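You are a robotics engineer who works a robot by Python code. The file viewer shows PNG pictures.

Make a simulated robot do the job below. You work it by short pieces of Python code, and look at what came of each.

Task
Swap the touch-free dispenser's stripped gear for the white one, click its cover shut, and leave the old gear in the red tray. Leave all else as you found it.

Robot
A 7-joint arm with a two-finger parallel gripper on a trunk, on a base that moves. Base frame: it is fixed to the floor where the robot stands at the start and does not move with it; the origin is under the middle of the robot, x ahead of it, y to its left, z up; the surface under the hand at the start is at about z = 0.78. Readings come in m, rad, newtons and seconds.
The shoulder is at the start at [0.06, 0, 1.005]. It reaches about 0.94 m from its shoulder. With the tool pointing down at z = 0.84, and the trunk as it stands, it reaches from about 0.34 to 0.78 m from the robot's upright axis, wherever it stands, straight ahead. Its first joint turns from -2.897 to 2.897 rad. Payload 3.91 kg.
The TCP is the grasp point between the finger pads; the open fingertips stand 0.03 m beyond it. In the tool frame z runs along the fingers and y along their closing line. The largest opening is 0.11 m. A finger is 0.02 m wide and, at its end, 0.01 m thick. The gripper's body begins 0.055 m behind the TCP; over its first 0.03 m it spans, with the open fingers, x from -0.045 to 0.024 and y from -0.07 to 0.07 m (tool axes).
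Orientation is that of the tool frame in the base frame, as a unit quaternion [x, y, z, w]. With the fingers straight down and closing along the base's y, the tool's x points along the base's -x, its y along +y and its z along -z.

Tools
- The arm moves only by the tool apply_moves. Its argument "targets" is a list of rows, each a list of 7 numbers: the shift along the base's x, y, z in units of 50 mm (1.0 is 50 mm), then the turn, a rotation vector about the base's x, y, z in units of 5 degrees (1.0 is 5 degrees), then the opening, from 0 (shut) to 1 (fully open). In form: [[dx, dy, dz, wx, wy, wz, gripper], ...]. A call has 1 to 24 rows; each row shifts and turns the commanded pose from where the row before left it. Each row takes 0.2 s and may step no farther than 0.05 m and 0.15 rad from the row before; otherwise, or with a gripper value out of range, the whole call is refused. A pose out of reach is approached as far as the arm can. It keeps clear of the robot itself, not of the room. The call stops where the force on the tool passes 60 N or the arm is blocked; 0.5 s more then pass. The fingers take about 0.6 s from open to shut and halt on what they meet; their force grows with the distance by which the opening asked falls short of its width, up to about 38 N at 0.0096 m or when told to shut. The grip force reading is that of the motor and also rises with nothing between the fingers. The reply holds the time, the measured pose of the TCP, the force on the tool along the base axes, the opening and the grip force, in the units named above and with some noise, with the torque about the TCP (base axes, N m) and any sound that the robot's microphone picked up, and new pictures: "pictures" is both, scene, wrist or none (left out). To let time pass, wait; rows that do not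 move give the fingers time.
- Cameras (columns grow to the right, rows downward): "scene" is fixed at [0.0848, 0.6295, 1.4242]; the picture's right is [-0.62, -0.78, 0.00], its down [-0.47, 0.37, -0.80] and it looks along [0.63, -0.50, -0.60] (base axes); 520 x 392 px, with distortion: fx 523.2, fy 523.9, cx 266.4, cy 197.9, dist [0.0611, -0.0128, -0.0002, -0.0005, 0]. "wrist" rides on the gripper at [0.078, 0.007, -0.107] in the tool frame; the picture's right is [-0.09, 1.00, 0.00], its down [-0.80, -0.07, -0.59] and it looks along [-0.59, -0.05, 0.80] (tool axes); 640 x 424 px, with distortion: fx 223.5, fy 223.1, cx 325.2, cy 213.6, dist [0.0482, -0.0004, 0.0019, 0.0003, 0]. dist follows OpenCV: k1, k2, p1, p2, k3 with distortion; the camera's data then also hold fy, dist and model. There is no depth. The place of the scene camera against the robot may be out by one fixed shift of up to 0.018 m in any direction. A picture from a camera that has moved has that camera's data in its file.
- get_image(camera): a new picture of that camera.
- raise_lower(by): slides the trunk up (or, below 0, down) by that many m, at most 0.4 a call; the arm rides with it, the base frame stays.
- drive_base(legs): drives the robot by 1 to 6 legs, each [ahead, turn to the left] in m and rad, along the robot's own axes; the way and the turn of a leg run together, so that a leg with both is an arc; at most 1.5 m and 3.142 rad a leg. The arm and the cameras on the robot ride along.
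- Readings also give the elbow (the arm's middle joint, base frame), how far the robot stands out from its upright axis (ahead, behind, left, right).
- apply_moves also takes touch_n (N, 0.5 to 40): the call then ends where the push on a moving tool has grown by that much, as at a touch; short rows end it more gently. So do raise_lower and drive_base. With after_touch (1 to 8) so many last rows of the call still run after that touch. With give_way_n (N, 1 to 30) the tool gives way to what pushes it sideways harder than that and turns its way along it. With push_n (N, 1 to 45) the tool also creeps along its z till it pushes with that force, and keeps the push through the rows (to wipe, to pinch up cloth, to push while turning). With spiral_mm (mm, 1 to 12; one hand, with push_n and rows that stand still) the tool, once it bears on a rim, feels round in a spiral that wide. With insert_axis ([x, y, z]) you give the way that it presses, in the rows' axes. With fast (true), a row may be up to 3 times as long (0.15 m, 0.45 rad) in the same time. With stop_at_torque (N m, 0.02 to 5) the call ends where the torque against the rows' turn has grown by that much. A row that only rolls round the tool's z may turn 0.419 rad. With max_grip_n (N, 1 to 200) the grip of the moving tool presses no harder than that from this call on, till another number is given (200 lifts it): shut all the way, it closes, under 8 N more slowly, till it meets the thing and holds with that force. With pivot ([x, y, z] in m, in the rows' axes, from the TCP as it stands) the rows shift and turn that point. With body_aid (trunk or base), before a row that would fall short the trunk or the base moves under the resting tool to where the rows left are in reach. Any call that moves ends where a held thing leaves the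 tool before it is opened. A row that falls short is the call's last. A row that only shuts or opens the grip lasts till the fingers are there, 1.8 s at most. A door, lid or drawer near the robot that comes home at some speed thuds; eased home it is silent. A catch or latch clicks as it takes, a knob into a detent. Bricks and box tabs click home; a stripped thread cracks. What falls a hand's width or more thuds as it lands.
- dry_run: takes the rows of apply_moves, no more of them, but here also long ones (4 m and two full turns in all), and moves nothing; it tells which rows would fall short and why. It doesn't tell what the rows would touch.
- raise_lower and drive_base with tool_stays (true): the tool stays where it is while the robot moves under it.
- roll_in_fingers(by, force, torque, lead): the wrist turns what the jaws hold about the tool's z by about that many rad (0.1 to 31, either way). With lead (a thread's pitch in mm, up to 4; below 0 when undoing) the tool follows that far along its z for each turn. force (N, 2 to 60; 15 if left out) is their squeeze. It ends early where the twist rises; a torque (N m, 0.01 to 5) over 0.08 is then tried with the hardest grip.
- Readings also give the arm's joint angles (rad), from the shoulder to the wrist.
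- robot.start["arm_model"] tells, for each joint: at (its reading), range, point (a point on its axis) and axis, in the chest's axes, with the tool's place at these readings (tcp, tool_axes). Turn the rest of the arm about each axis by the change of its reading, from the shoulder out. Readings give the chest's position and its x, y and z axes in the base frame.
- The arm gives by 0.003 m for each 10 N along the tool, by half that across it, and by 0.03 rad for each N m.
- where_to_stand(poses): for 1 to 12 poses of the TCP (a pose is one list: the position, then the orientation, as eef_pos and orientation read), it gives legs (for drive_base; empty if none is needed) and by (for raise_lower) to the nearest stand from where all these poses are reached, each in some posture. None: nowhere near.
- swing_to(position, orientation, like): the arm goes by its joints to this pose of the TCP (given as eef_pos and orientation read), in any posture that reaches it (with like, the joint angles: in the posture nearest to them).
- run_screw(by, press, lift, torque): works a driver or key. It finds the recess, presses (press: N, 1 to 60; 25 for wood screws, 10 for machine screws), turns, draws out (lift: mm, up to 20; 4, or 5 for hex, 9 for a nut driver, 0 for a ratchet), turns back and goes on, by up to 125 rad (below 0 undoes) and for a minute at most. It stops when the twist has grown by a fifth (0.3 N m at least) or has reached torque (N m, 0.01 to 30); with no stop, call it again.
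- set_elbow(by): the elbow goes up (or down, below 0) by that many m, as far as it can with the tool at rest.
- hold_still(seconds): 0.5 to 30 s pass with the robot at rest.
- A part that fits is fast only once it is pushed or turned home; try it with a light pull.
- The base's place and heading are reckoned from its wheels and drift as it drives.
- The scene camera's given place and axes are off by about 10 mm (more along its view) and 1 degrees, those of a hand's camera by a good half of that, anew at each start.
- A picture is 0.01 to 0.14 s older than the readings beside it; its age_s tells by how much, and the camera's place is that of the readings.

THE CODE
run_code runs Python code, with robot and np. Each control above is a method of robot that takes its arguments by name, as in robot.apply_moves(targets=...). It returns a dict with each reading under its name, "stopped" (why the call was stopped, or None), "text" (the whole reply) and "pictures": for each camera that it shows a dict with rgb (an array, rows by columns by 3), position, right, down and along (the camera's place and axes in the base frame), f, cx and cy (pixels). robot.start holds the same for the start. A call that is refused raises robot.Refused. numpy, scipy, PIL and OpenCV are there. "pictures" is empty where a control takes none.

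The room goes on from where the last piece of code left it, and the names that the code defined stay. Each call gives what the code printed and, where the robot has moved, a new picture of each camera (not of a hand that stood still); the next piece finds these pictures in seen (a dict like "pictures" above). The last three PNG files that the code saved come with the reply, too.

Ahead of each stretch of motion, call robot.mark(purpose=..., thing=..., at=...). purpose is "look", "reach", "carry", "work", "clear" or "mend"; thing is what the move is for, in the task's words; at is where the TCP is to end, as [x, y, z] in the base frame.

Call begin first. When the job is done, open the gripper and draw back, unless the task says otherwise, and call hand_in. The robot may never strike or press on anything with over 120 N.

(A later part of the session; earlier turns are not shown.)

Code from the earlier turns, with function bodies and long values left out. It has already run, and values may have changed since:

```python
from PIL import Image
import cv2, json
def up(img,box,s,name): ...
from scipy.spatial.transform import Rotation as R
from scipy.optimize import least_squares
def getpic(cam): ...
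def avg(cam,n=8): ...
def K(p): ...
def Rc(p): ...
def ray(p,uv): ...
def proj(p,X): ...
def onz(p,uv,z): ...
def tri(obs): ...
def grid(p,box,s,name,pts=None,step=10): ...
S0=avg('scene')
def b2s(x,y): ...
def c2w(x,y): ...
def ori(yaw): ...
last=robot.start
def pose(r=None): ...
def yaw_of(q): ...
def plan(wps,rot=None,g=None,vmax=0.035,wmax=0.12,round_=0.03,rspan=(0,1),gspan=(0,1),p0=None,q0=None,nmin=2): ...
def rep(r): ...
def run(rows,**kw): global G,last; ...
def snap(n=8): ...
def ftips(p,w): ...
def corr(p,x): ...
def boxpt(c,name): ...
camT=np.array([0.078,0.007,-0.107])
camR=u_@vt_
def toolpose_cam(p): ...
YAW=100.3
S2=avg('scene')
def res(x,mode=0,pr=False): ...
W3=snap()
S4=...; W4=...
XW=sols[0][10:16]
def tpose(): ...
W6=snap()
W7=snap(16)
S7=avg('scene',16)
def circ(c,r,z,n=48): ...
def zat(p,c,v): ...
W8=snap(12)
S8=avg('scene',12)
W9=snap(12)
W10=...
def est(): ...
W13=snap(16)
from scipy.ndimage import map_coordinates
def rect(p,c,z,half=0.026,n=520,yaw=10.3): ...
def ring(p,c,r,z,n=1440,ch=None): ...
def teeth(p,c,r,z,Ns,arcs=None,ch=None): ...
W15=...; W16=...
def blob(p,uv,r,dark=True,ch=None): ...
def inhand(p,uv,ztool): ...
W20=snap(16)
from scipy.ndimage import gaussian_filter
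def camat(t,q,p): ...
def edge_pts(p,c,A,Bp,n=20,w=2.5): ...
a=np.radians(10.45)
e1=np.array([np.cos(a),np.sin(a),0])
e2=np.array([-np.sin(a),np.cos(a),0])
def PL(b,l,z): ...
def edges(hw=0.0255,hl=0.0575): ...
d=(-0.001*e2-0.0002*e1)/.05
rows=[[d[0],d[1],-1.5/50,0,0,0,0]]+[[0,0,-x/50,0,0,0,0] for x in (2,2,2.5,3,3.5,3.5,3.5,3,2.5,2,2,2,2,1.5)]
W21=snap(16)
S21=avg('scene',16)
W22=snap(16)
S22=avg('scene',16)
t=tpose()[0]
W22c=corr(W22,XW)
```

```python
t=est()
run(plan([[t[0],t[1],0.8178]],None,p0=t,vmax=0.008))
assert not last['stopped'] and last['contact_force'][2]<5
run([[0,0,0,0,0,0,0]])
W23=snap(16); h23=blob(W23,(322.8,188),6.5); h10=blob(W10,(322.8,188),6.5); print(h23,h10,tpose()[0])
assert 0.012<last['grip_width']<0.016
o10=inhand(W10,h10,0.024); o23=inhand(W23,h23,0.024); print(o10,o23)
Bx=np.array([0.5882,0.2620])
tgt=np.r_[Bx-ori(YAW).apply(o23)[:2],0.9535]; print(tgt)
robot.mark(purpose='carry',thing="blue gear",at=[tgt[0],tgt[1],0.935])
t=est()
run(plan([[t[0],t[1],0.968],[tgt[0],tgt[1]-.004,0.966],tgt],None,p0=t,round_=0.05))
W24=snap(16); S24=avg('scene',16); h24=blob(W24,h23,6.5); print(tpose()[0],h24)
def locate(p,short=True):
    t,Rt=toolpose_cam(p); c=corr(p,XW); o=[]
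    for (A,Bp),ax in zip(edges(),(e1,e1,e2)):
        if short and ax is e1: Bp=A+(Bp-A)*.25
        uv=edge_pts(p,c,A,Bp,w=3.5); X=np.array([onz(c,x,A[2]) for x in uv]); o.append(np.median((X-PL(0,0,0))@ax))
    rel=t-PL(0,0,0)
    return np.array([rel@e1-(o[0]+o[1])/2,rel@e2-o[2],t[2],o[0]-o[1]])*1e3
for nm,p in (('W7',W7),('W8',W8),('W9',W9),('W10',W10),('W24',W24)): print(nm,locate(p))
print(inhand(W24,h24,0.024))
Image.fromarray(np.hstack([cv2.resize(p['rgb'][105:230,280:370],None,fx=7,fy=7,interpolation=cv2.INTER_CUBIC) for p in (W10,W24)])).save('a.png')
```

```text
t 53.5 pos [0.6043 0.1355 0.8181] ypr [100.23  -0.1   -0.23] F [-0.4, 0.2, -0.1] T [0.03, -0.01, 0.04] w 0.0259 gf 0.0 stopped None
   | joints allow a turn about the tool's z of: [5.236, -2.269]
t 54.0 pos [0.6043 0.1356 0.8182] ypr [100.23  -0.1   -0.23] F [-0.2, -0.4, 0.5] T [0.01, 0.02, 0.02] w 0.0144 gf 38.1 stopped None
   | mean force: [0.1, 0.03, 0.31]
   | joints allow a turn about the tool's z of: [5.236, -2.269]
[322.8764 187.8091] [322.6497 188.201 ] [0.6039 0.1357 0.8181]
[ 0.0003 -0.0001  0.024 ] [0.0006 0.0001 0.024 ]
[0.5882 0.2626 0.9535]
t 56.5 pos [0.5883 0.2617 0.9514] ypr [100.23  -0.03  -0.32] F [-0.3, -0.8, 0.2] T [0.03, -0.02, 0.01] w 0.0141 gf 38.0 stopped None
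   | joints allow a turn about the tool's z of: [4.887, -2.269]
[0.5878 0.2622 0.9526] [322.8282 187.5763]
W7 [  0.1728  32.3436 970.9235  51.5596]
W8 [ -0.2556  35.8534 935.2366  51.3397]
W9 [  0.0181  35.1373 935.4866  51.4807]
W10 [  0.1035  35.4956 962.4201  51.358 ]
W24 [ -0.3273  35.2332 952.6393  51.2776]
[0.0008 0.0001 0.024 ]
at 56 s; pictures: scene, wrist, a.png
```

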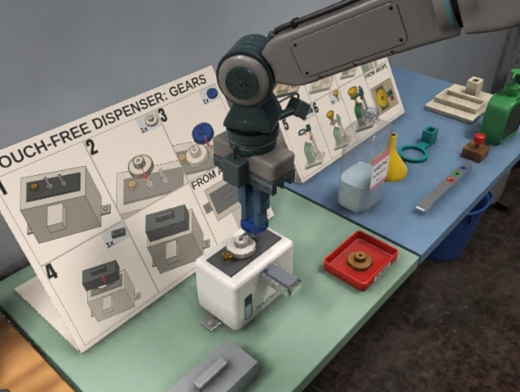

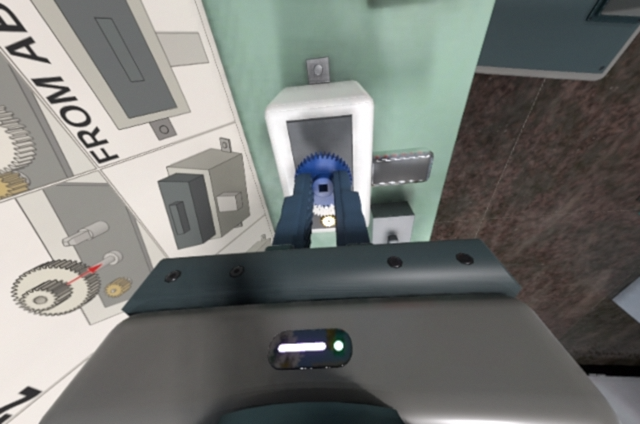

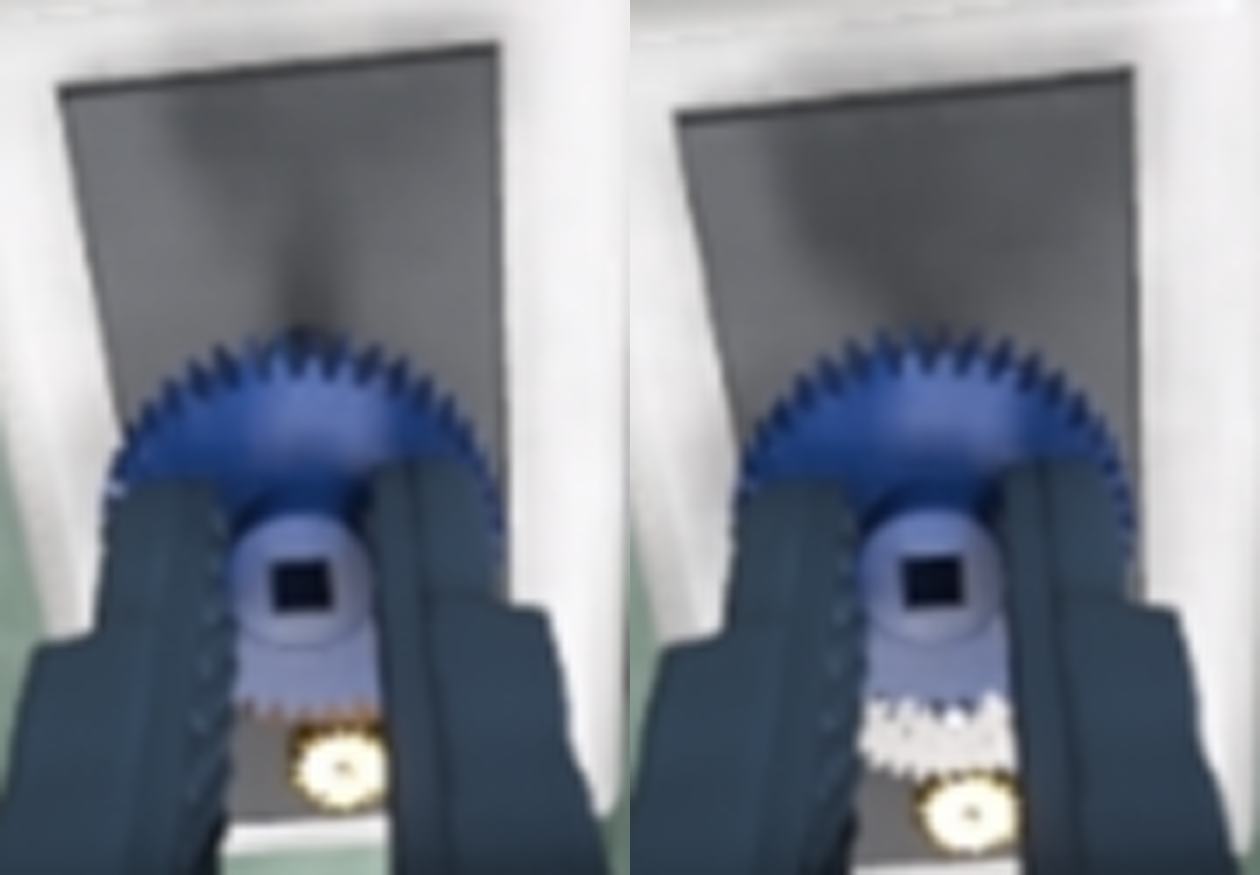

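```python
robot.mark(purpose='work',thing="blue gear",at=[0.5883,0.2625,0.935])
d=(0.0003*e2+0.00045*e1)/.05
rows=[[d[0],d[1],-1.5/50,0,0,0,0]]+[[0,0,-x/50,0,0,0,0] for x in (1.5,2,2,2.5,2.5,2.5,2,2,2,1.5,1.5)]
run(rows,touch_n=5)
W25=snap(16); S25=avg('scene',16); print(tpose()[0],locate(W25))
Image.fromarray(np.hstack([cv2.resize(p['rgb'][120:245,280:370],None,fx=7,fy=7,interpolation=cv2.INTER_CUBIC) for p in (W9,W25)])).save('a.png')
Image.fromarray(np.hstack([cv2.resize(p['rgb'][215:270,212:272],None,fx=10,fy=10,interpolation=cv2.INTER_CUBIC) for p in (S8,S25)])).save('b.png')
```

```text
t 59.4 pos [0.5886 0.263  0.9354] ypr [100.23  -0.1   -0.23] F [-0.2, -0.9, -0.1] T [0.01, 0.03, -0.01] w 0.0141 gf 37.8 stopped stopped in row 12: the force on the tool changed by as much as was asked; the commanded pose now lies on the row's line, as far along as the tool got
   | joints allow a turn about the tool's z of: [4.887, -2.269]
   | stopped in row 12: the force on the tool changed by as much as was asked; the commanded pose now lies on the row's line, as far along as the tool got
[0.5883 0.2621 0.9349] [  0.107   36.0773 934.9251  51.3791]
at 59 s; pictures: scene, wrist, a.png, b.png
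```

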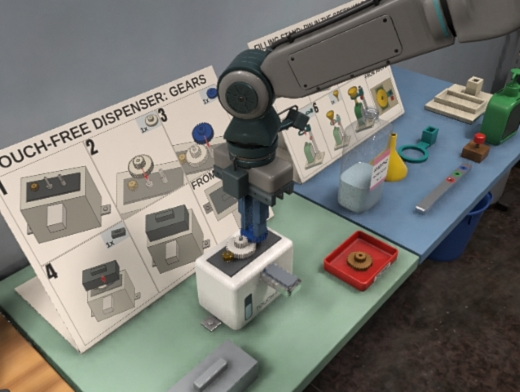

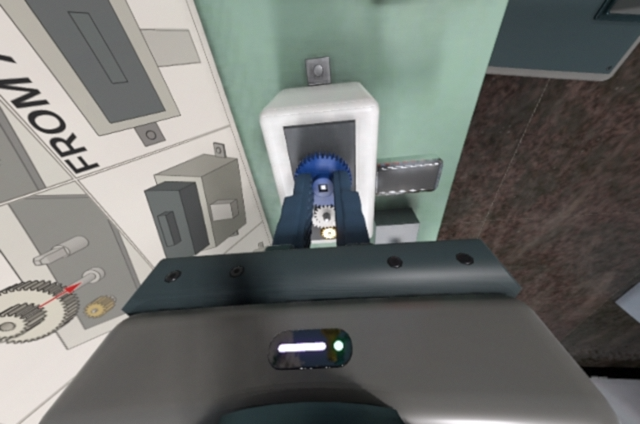

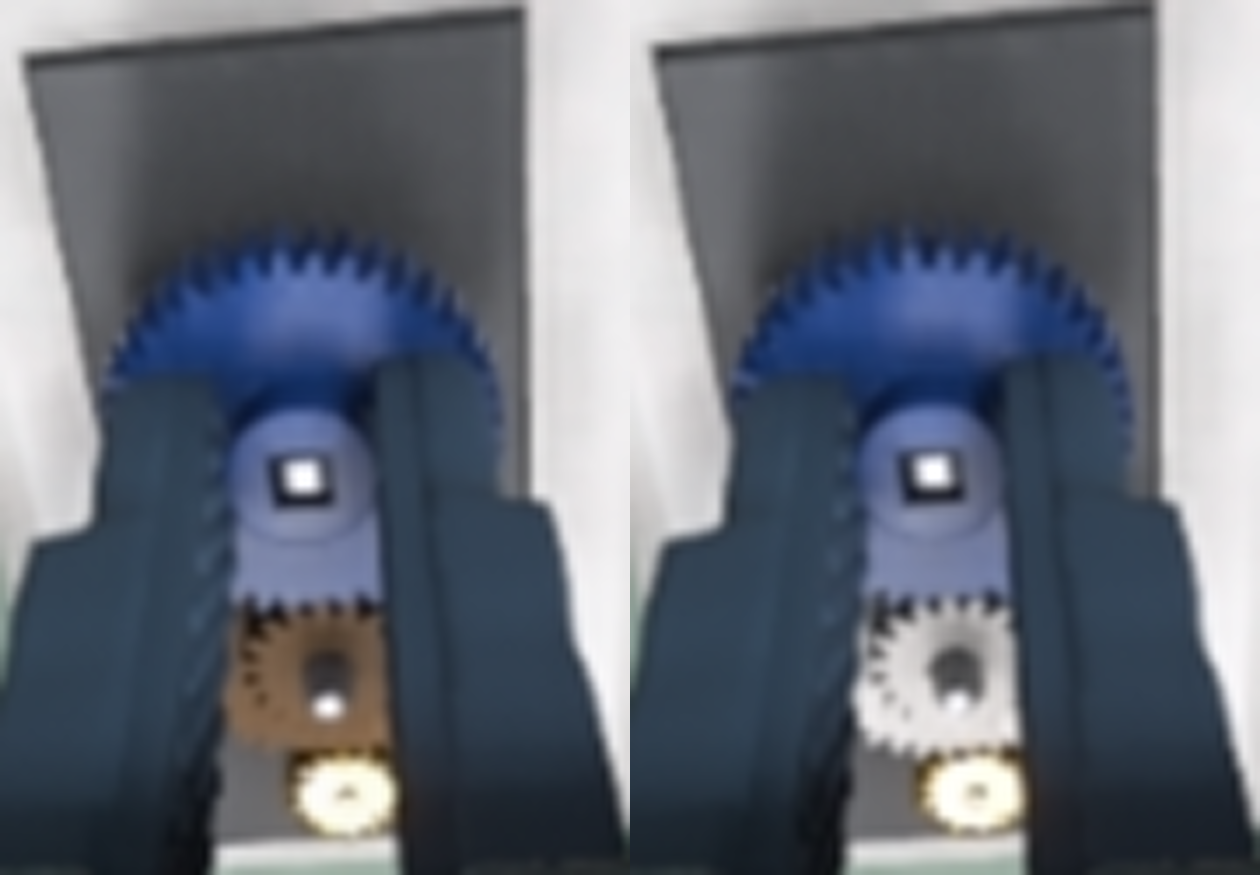

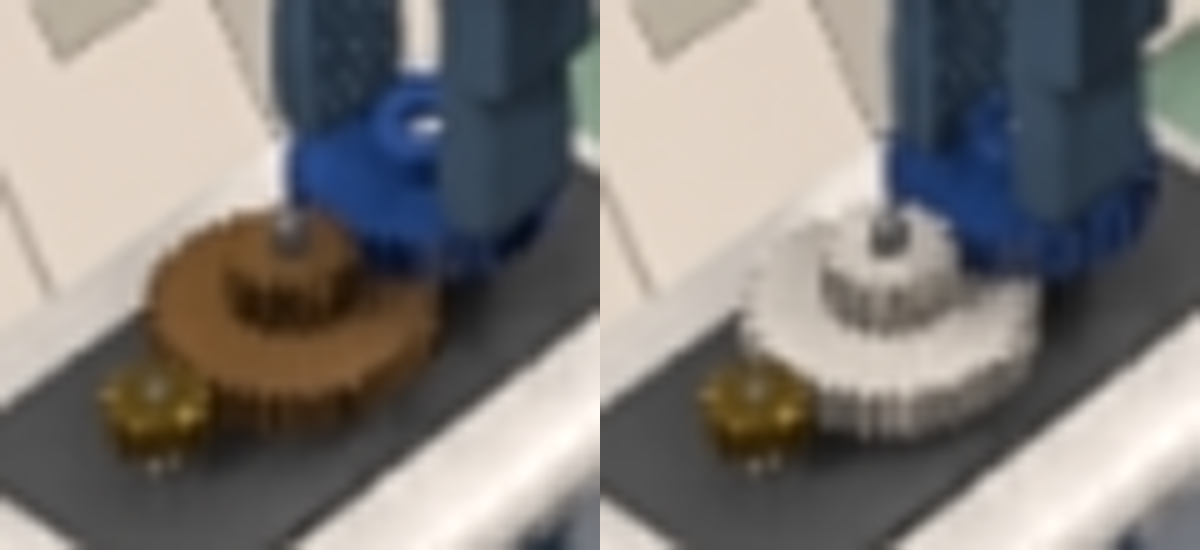

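```python
robot.mark(purpose='clear',thing="blue gear",at=[0.588,0.262,0.965])
run([[0,0,0,0,0,0,0.25]])
W26=snap(12)
Image.fromarray(np.hstack([cv2.resize(p['rgb'][120:245,280:370],None,fx=7,fy=7,interpolation=cv2.INTER_CUBIC) for p in (W8,W26)])).save('a.png')
PK=np.array([0.4698,0.4208,0.8463])
robot.mark(purpose='reach',thing="dispenser's cover",at=list(PK))
t=est()
run(plan([[t[0],t[1],0.972],[PK[0],PK[1],0.965],PK+[0,0,0.016]],None,g=0.28,p0=t,round_=0.04))
W27=snap(12); S27=avg('scene',12); print(tpose()[0])
Image.fromarray(np.hstack([cv2.resize(p['rgb'][70:250,255:380],None,fx=5,fy=5,interpolation=cv2.INTER_CUBIC) for p in (W6,W27)])).save('b.png')
```

```text
t 59.9 pos [0.5886 0.2632 0.9353] ypr [100.23  -0.03  -0.32] F [-0.4, -0.2, -0.3] T [0.0, 0.01, -0.01] w 0.0281 gf 0.1 stopped None
   | mean force: [0.2, -0.07, 0.3]
   | joints allow a turn about the tool's z of: [4.887, -2.269]
t 63.1 pos [0.469  0.4195 0.8617] ypr [100.14   0.09   0.07] F [-0.6, -0.4, 0.5] T [-0.02, 0.0, 0.04] w 0.0311 gf 0.1 stopped None
   | joints allow a turn about the tool's z of: [4.538, -2.618]
[0.4709 0.4198 0.8621]
at 63 s; pictures: scene, wrist, a.png, b.png
```

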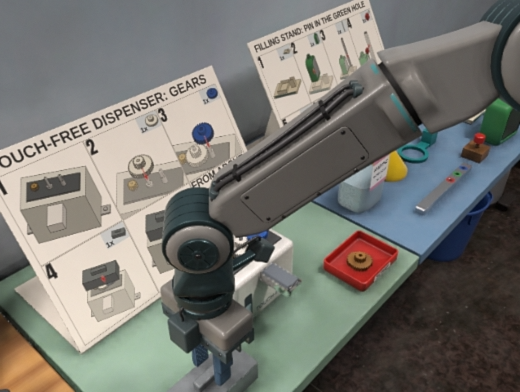

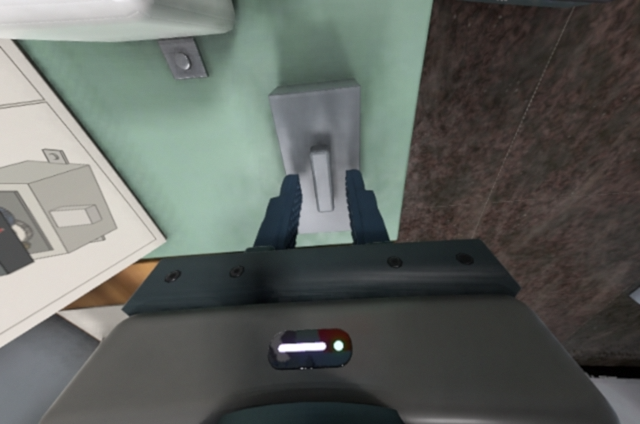

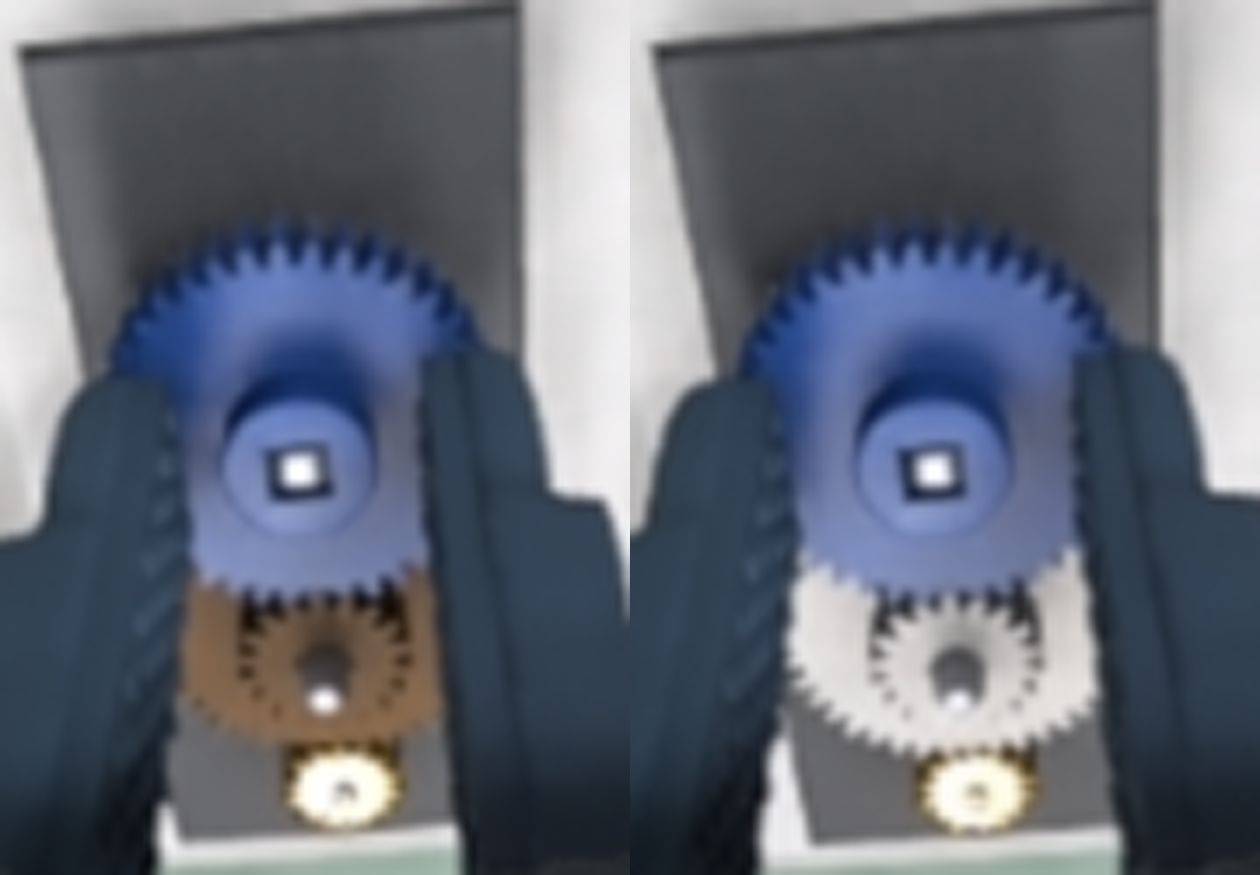

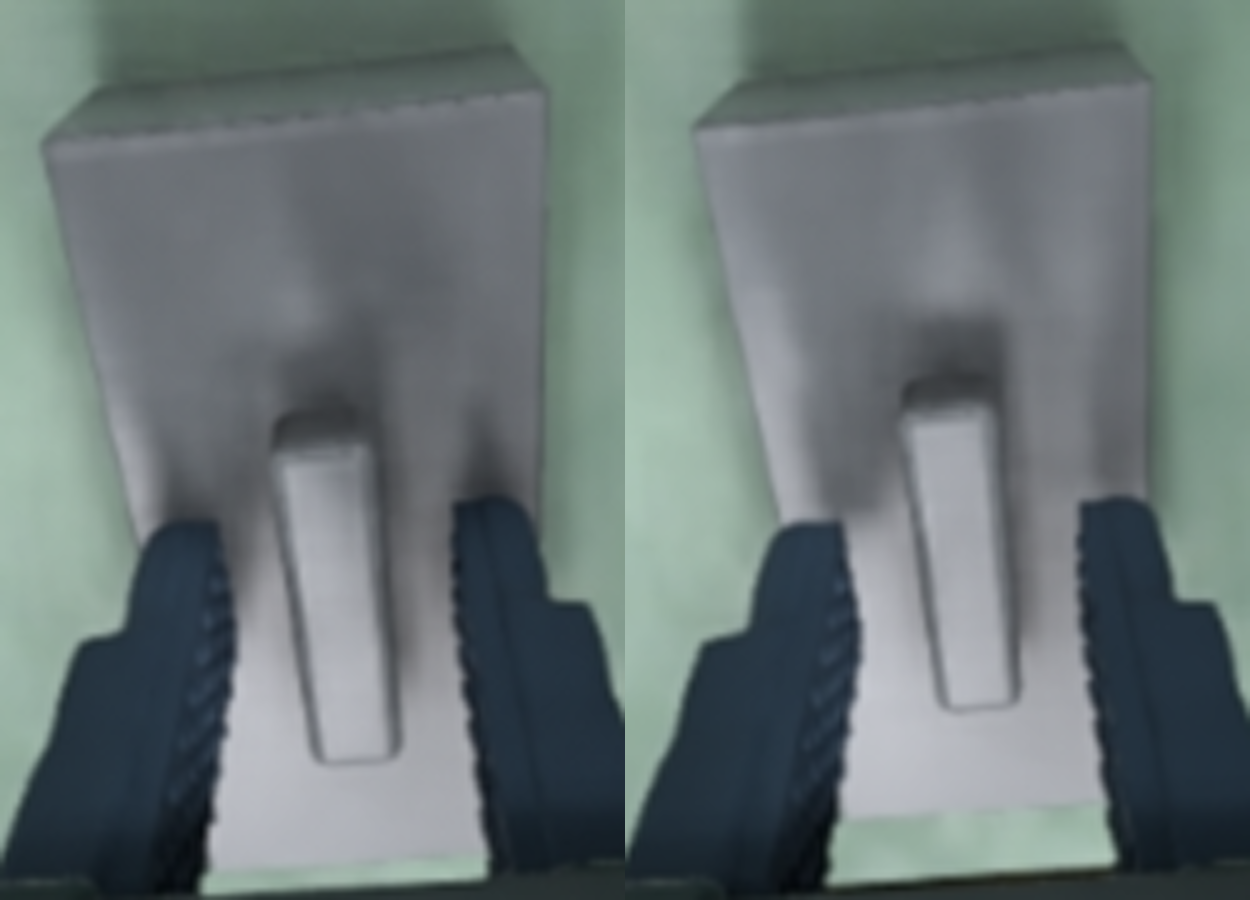

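```python
t=est()
run(plan([[0.4699,0.4204,0.8462]],None,p0=t,vmax=0.008))
assert not last['stopped'] and last['contact_force'][2]<5
run([[0,0,0,0,0,0,0]])
W28=snap(12)
assert 0.010<last['grip_width']<0.016
robot.mark(purpose='carry',thing="dispenser's cover",at=[0.5854,0.2812,0.9466])
t=est()
run(plan([[t[0],t[1],1.003],[0.582,0.2853,1.0],[0.5854,0.2812,0.9875]],ori(100.25),p0=t,round_=0.04))
W29=snap(16); S29=avg('scene',16); print(tpose()[0])
Image.fromarray(np.hstack([cv2.resize(p['rgb'][30:250,255:380],None,fx=5,fy=5,interpolation=cv2.INTER_CUBIC) for p in (W4,W29)])).save('a.png')
Image.fromarray(np.hstack([cv2.resize(p['rgb'][175:290,192:297],None,fx=6,fy=6,interpolation=cv2.INTER_CUBIC) for p in (S4,S29)])).save('b.png')
```

```text
t 64.2 pos [0.4708 0.4193 0.8468] ypr [100.14   0.09   0.07] F [1.2, 0.4, -0.8] T [0.0, 0.06, -0.03] w 0.0311 gf 0.0 stopped None
   | joints allow a turn about the tool's z of: [4.538, -2.618]
t 64.8 pos [0.4709 0.4194 0.8467] ypr [100.14   0.09   0.07] F [0.0, -0.6, 1.5] T [0.04, -0.02, -0.01] w 0.0129 gf 38.0 stopped None
   | mean force: [-0.32, 0.39, 0.34]
   | joints allow a turn about the tool's z of: [4.538, -2.618]
t 67.6 pos [0.5849 0.2803 0.986 ] ypr [100.23  -0.18  -0.15] F [0.5, -0.1, -0.6] T [0.02, -0.02, -0.02] w 0.0129 gf 38.2 stopped None
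   | joints allow a turn about the tool's z of: [4.712, -2.269]
[0.585  0.2802 0.9862]
at 68 s; pictures: scene, wrist, a.png, b.png
```

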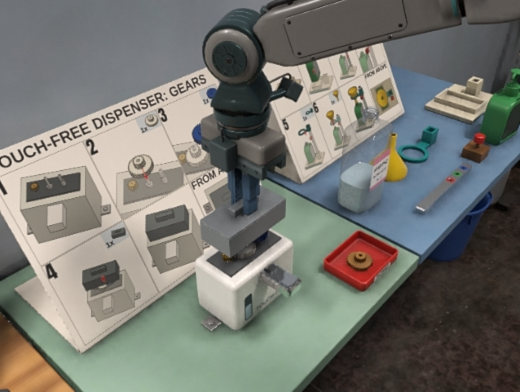

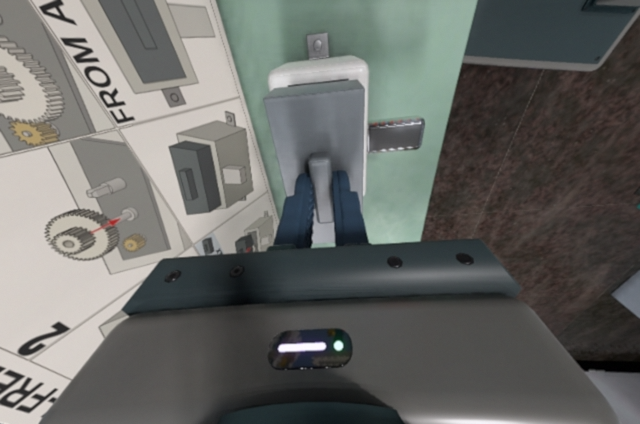

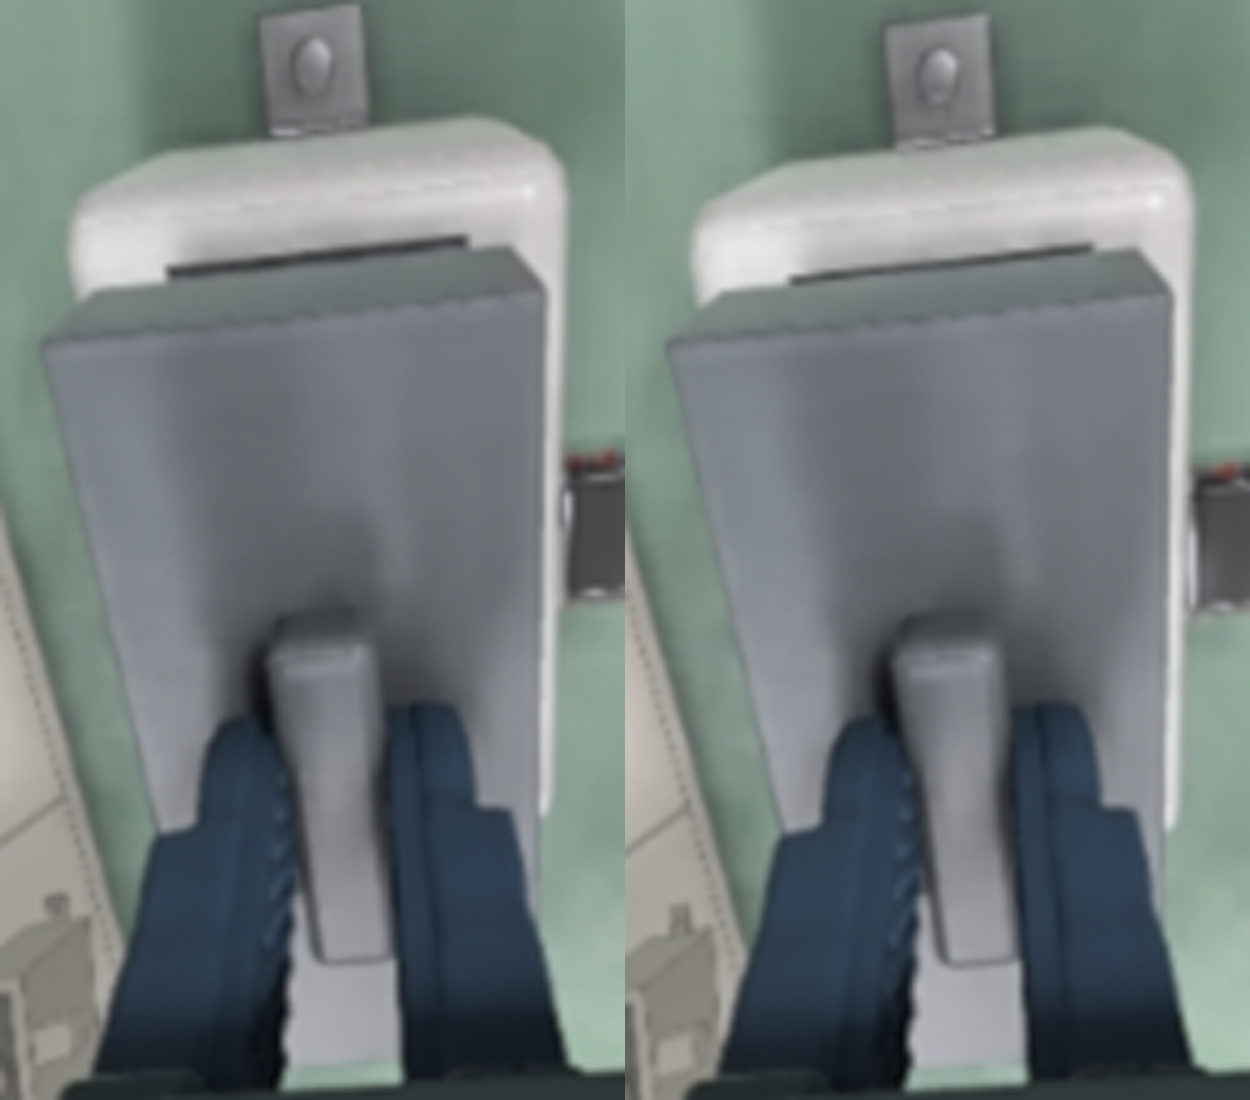

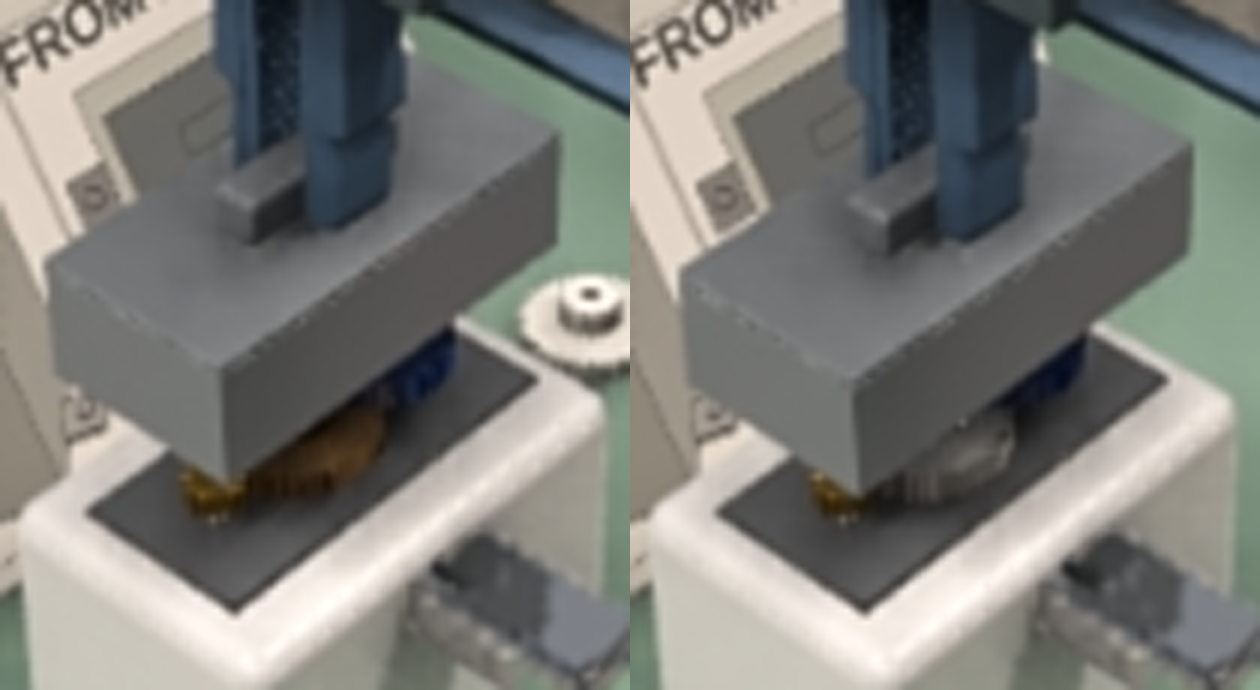

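```python
def shift(pa,pb,box):
    x0,y0,x1,y1=box
    f=lambda p:(lambda g:gaussian_filter(g,.7)-gaussian_filter(g,3))(p['rgb'].astype(float).mean(2))
    A,Bb=f(pa),f(pb); V,U=np.mgrid[y0:y1,x0:x1]
    def r(x):
        b=map_coordinates(Bb,[V+x[1],U+x[0]],order=3).ravel(); a=A[y0:y1,x0:x1].ravel()
        return a/np.linalg.norm(a)-b/np.linalg.norm(b)
    return least_squares(r,[0.1,0.1],diff_step=None,x_scale=1).x
print('in hand',shift(W4,W29,(305,148,332,168)),shift(W4,W29,(312,212,332,228)),shift(W4,W29,(260,92,272,104)))
def housing(p):
    t,Rt=toolpose_cam(p); c=corr(p,XW); o=[]
    E=[(PL(.0095,-.0885,.783),PL(.0095,-.078,.783),e1),(PL(-.0095,-.0885,.783),PL(-.0095,-.078,.783),e1),(PL(.006,-.0905,.783),PL(-.006,-.0905,.783),e2),
       (PL(.0385,-.060,.874),PL(.0385,-.053,.874),e1),(PL(-.0385,-.060,.874),PL(-.0385,-.04,.874),e1),(PL(.018,-.0565,.8805),PL(-.018,-.0565,.8805),e2)]
    rel=t-PL(0,0,0); pts=[]
    for A,Bp,ax in E:
        uv=edge_pts(p,c,A,Bp,n=8,w=2.5); X=np.array([onz(c,x,A[2]) for x in uv]); o.append(rel@ax-np.median((X-PL(0,0,0))@ax)); pts+=list(uv)
    o=np.array(o)*1e3
    return np.array([(o[0]+o[1])/2,(o[3]+o[4])/2,o[2],o[5],o[4]-o[3]]),pts
for nm,p in (('W3',W3),('W4',W4),('W29',W29),('W9',W9),('W15',W15),('W13',W13)):
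    o,pts=housing(p); print(nm,o,toolpose_cam(p)[0],p['tcp'])
grid(W29,(255,25,380,125),8,'a.png',pts=housing(W29)[1]); grid(W3,(250,25,385,125),8,'b.png',pts=housing(W3)[1])
```

```text
in hand [0.0786 0.3072] [-0.0507  0.3347] [0.3892 0.2215]
W3 [ 0.2557 -0.0956 87.8764 55.6459 77.9988] [0.5853 0.2819 0.9466] [0.586  0.2804 0.947 ]
W4 [ 0.5292  0.7345 86.2126 54.2227 79.6934] [0.5856 0.2807 0.9914] [0.5853 0.2815 0.9918]
W29 [ 0.3451  0.0058 86.0319 54.4668 79.881 ] [0.585  0.2802 0.9862] [0.5849 0.2803 0.986 ]
W9 [ 0.0992  0.9441 67.0878 35.1337 80.0823] [0.589  0.2617 0.9355] [0.5889 0.2613 0.9346]
W15 [ 0.1705  0.0046 96.723  64.6115 78.833 ] [0.583  0.2905 0.925 ] [0.5842 0.2911 0.9244]
W13 [ 0.11   -0.4596 97.4269 64.3198 78.3406] [0.5828 0.291  0.9555] [0.5835 0.289  0.9545]
at 68 s; pictures: a.png, b.png
```

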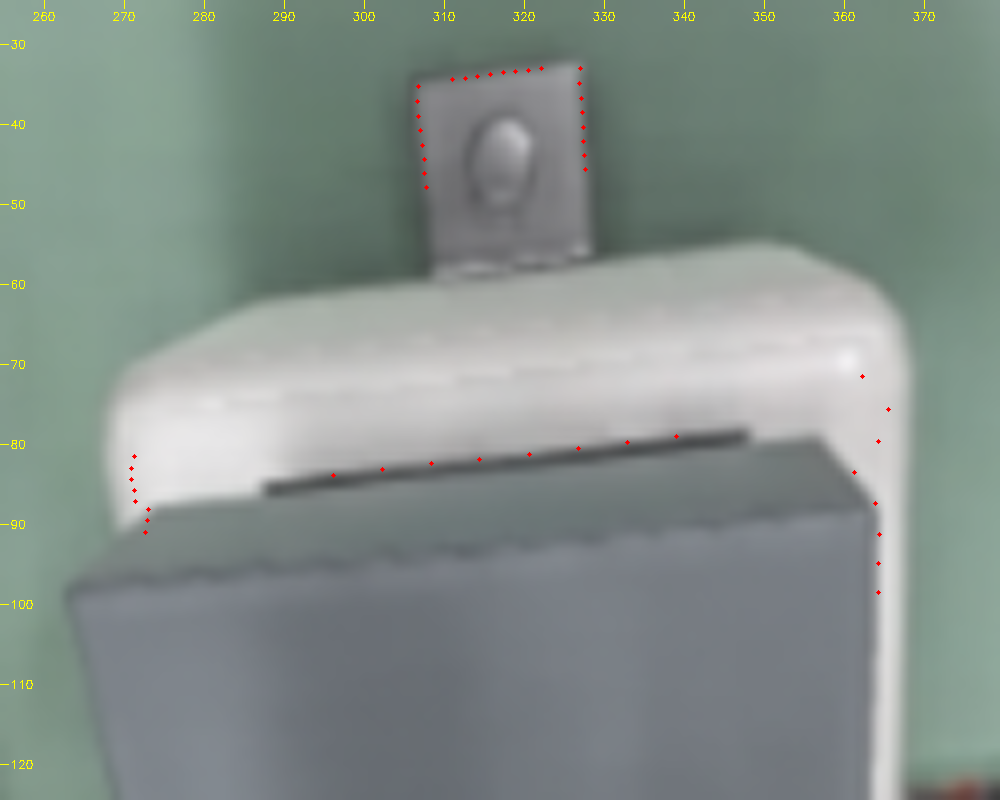

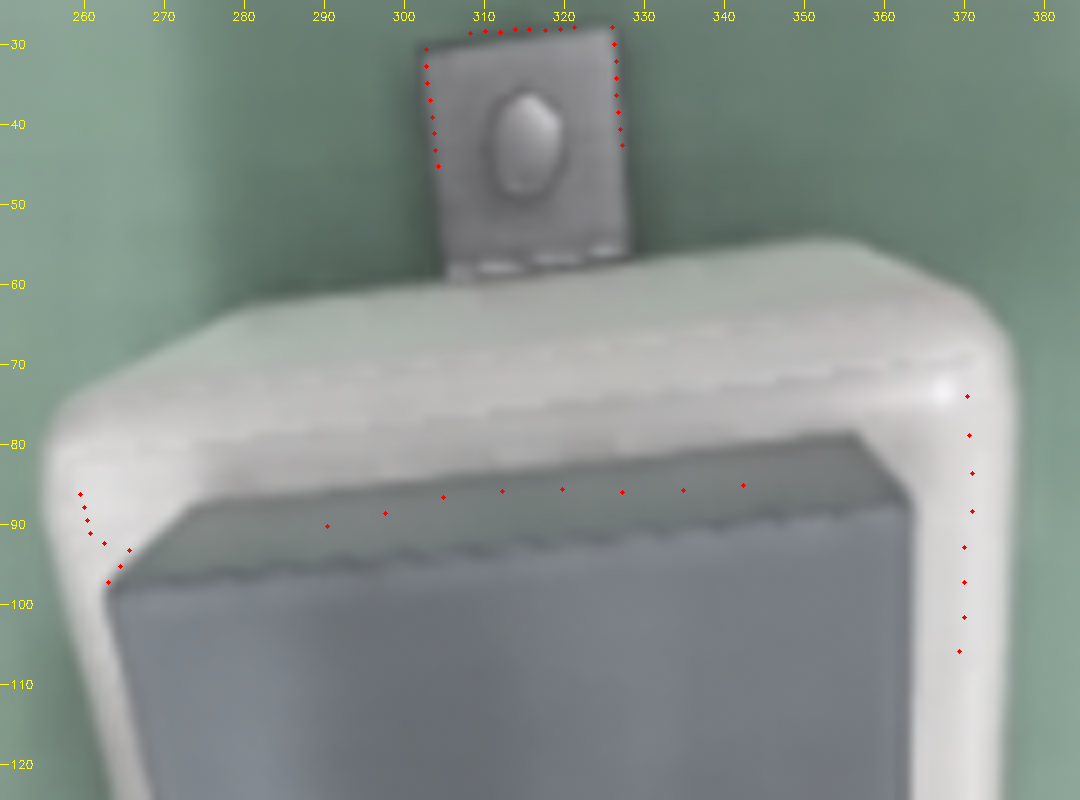

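```python
d=(0.001*e2-0.0001*e1)/.05
run([[d[0]/2,d[1]/2,-4/50,0,0,0,0],[d[0]/2,d[1]/2,-5/50,0,0,0,0]]+[[0,0,-x/50,0,0,0,0] for x in (5,5,5,4,3.5,3,2.5,2,2,1.5,1.5,1.5)],touch_n=4)
W30=snap(16); S30=avg('scene',16); print(tpose()[0])
print('housing',shift(W3,W30,(298,24,334,62)),shift(W3,W30,(250,60,275,86)),shift(W3,W30,(358,52,382,84)),'cover',shift(W3,W30,(305,148,332,168)),shift(W3,W30,(260,92,272,104)))
Image.fromarray(np.hstack([cv2.resize(p['rgb'][25:250,250:385],None,fx=4.6,fy=4.6,interpolation=cv2.INTER_CUBIC) for p in (W3,W30)])).save('a.png')
Image.fromarray(np.hstack([cv2.resize(p['rgb'][195:295,192:297],None,fx=6,fy=6,interpolation=cv2.INTER_CUBIC) for p in (S2,S30)])).save('b.png')
```

```text
t 70.8 pos [0.5846 0.282  0.9456] ypr [100.23   0.07  -0.09] F [-1.9, -2.9, -0.5] T [0.08, 0.07, 0.02] w 0.0129 gf 38.4 stopped stopped in row 13: the force on the tool changed by as much as was asked; the commanded pose now lies on the row's line, as far along as the tool got
   | joints allow a turn about the tool's z of: [4.887, -2.269]
   | heard: snap
   | stopped in row 13: the force on the tool changed by as much as was asked; the commanded pose now lies on the row's line, as far along as the tool got
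[0.5838 0.2808 0.9453]
housing [0.2752 0.7912] [0.3254 0.5951] [0.1152 0.6505] cover [0.1375 0.2896] [0.4106 0.096 ]
at 71 s; pictures: scene, wrist, a.png, b.png
```

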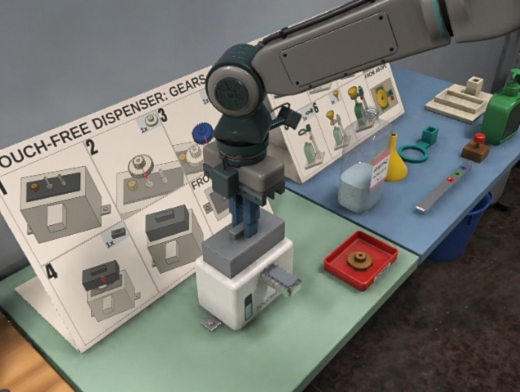

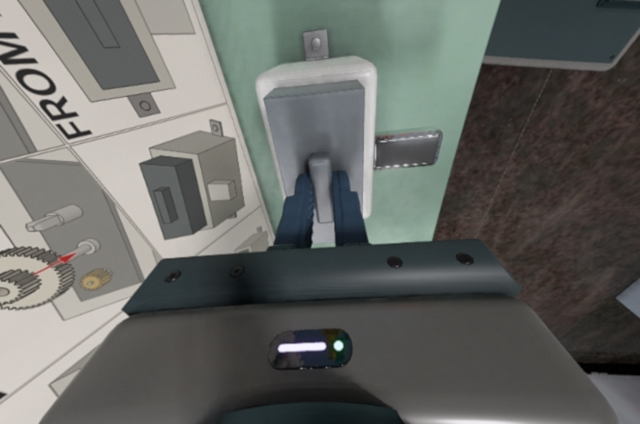

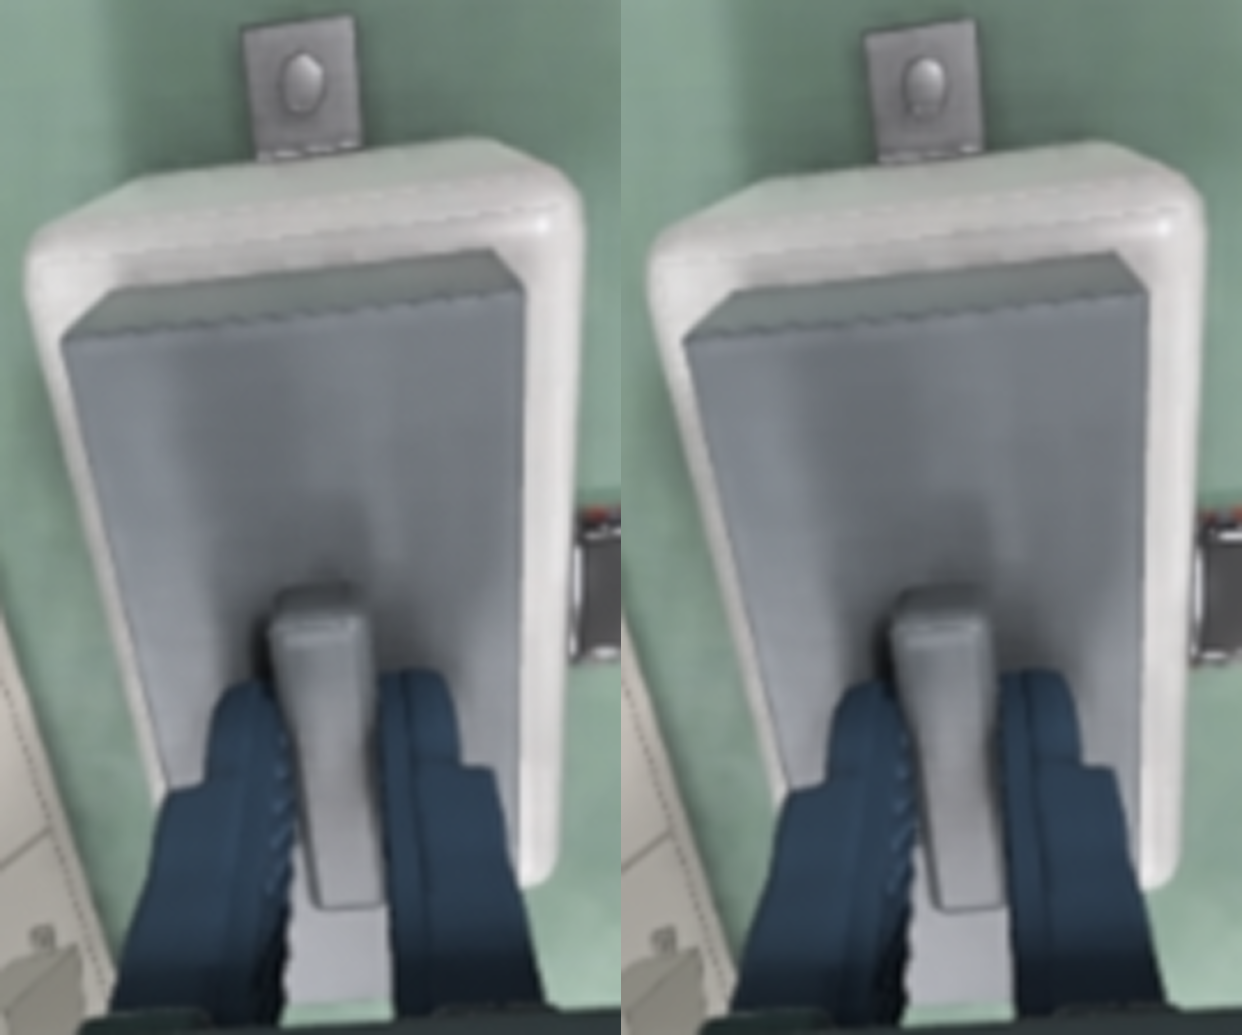

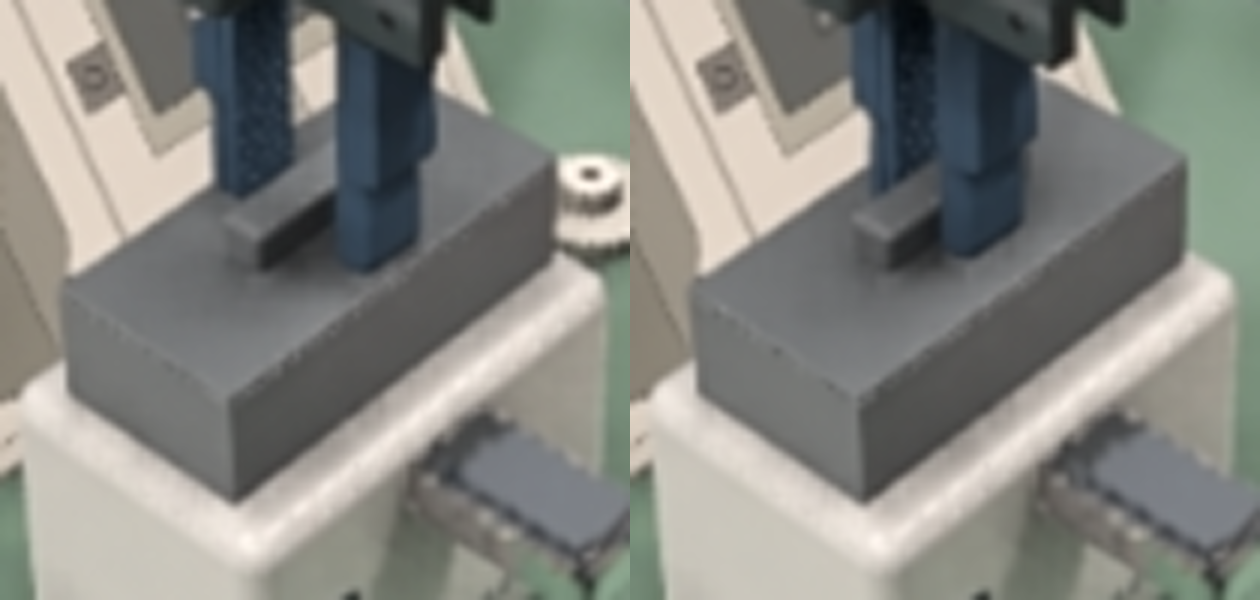

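```python
robot.mark(purpose='work',thing="dispenser's cover",at=[0.585,0.2815,0.9466])
run([[0,0,0.6/50,0,0,0,0],[0,0,0.6/50,0,0,0,0]]+[[0,0,0,0,0,0,0]]*3)
S31=avg('scene',16); W31=snap(12); print(tpose()[0])
print('cover in scene vs start',shift(S0,S31,(222,252,240,284)),shift(S0,S31,(198,238,212,266)),'wrist housing',shift(W30,W31,(250,60,275,86)),shift(W30,W31,(358,52,382,84)))
```

```text
t 71.8 pos [0.5846 0.2821 0.9456] ypr [100.23   0.07  -0.09] F [-1.9, -3.7, -4.1] T [0.12, 0.05, 0.02] w 0.0129 gf 38.0 stopped None
   | mean force: [-1.69, -3.03, -3.57]
   | joints allow a turn about the tool's z of: [4.887, -2.269]
[0.5839 0.2808 0.9452]
cover in scene vs start [-0.1598  0.0205] [-0.0395 -0.0025] wrist housing [ 0.0129 -0.0085] [0.0017 0.0383]
at 72 s; pictures: scene, wrist
```

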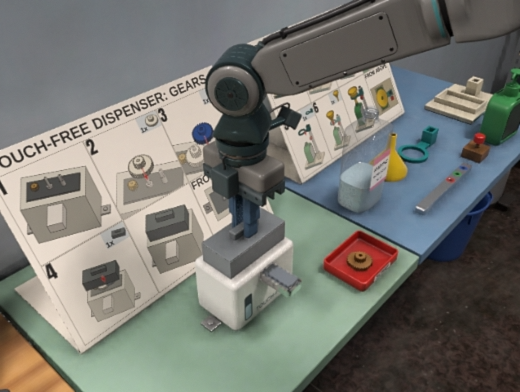

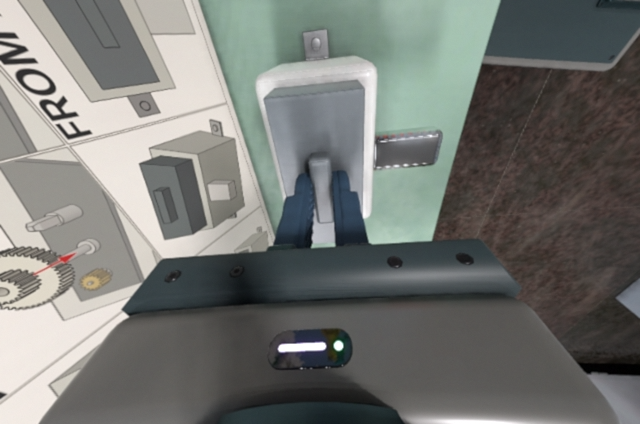

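```python
tgt=[0.54,0.26,1.06]
robot.mark(purpose='clear',thing="dispenser's cover",at=tgt)
run([[0,0,0,0,0,0,0.35]])
t=est()
run(plan([[t[0],t[1],1.01],tgt],None,g=1.0,p0=t,round_=0.03,gspan=(0.2,1)))
S32=avg('scene',16)
print('cover',shift(S0,S32,(222,252,240,284)),shift(S0,S32,(226,212,262,243)),'tray',shift(S0,S32,(320,255,345,285)),'card',shift(S0,S32,(60,320,110,358)),'bottle',shift(S0,S32,(335,170,385,215)))
Image.fromarray(np.vstack([cv2.resize(p['rgb'][195:340,185:425],None,fx=4,fy=4,interpolation=cv2.INTER_CUBIC) for p in (S0,S32)])).save('a.png')
```

```text
t 72.8 pos [0.5845 0.2825 0.9456] ypr [100.3    0.07  -0.09] F [0.3, 0.0, 0.2] T [-0.03, 0.02, 0.02] w 0.0387 gf 0.5 stopped None
   | mean force: [-0.2, -0.68, 0.26]
   | joints allow a turn about the tool's z of: [4.887, -2.269]
t 74.5 pos [0.5398 0.2605 1.0629] ypr [100.23  -0.09  -0.07] F [-0.1, 0.1, 0.4] T [0.02, 0.02, -0.01] w 0.1098 gf 0.0 stopped None
   | joints allow a turn about the tool's z of: [4.887, -2.443]
cover [-0.1558 -0.0388] [-0.0467  0.0264] tray [-0.1136 -0.1999] card [ 0.0888 -0.0659] bottle [-0.0082 -0.0116]
at 74 s; pictures: scene, wrist, a.png
```

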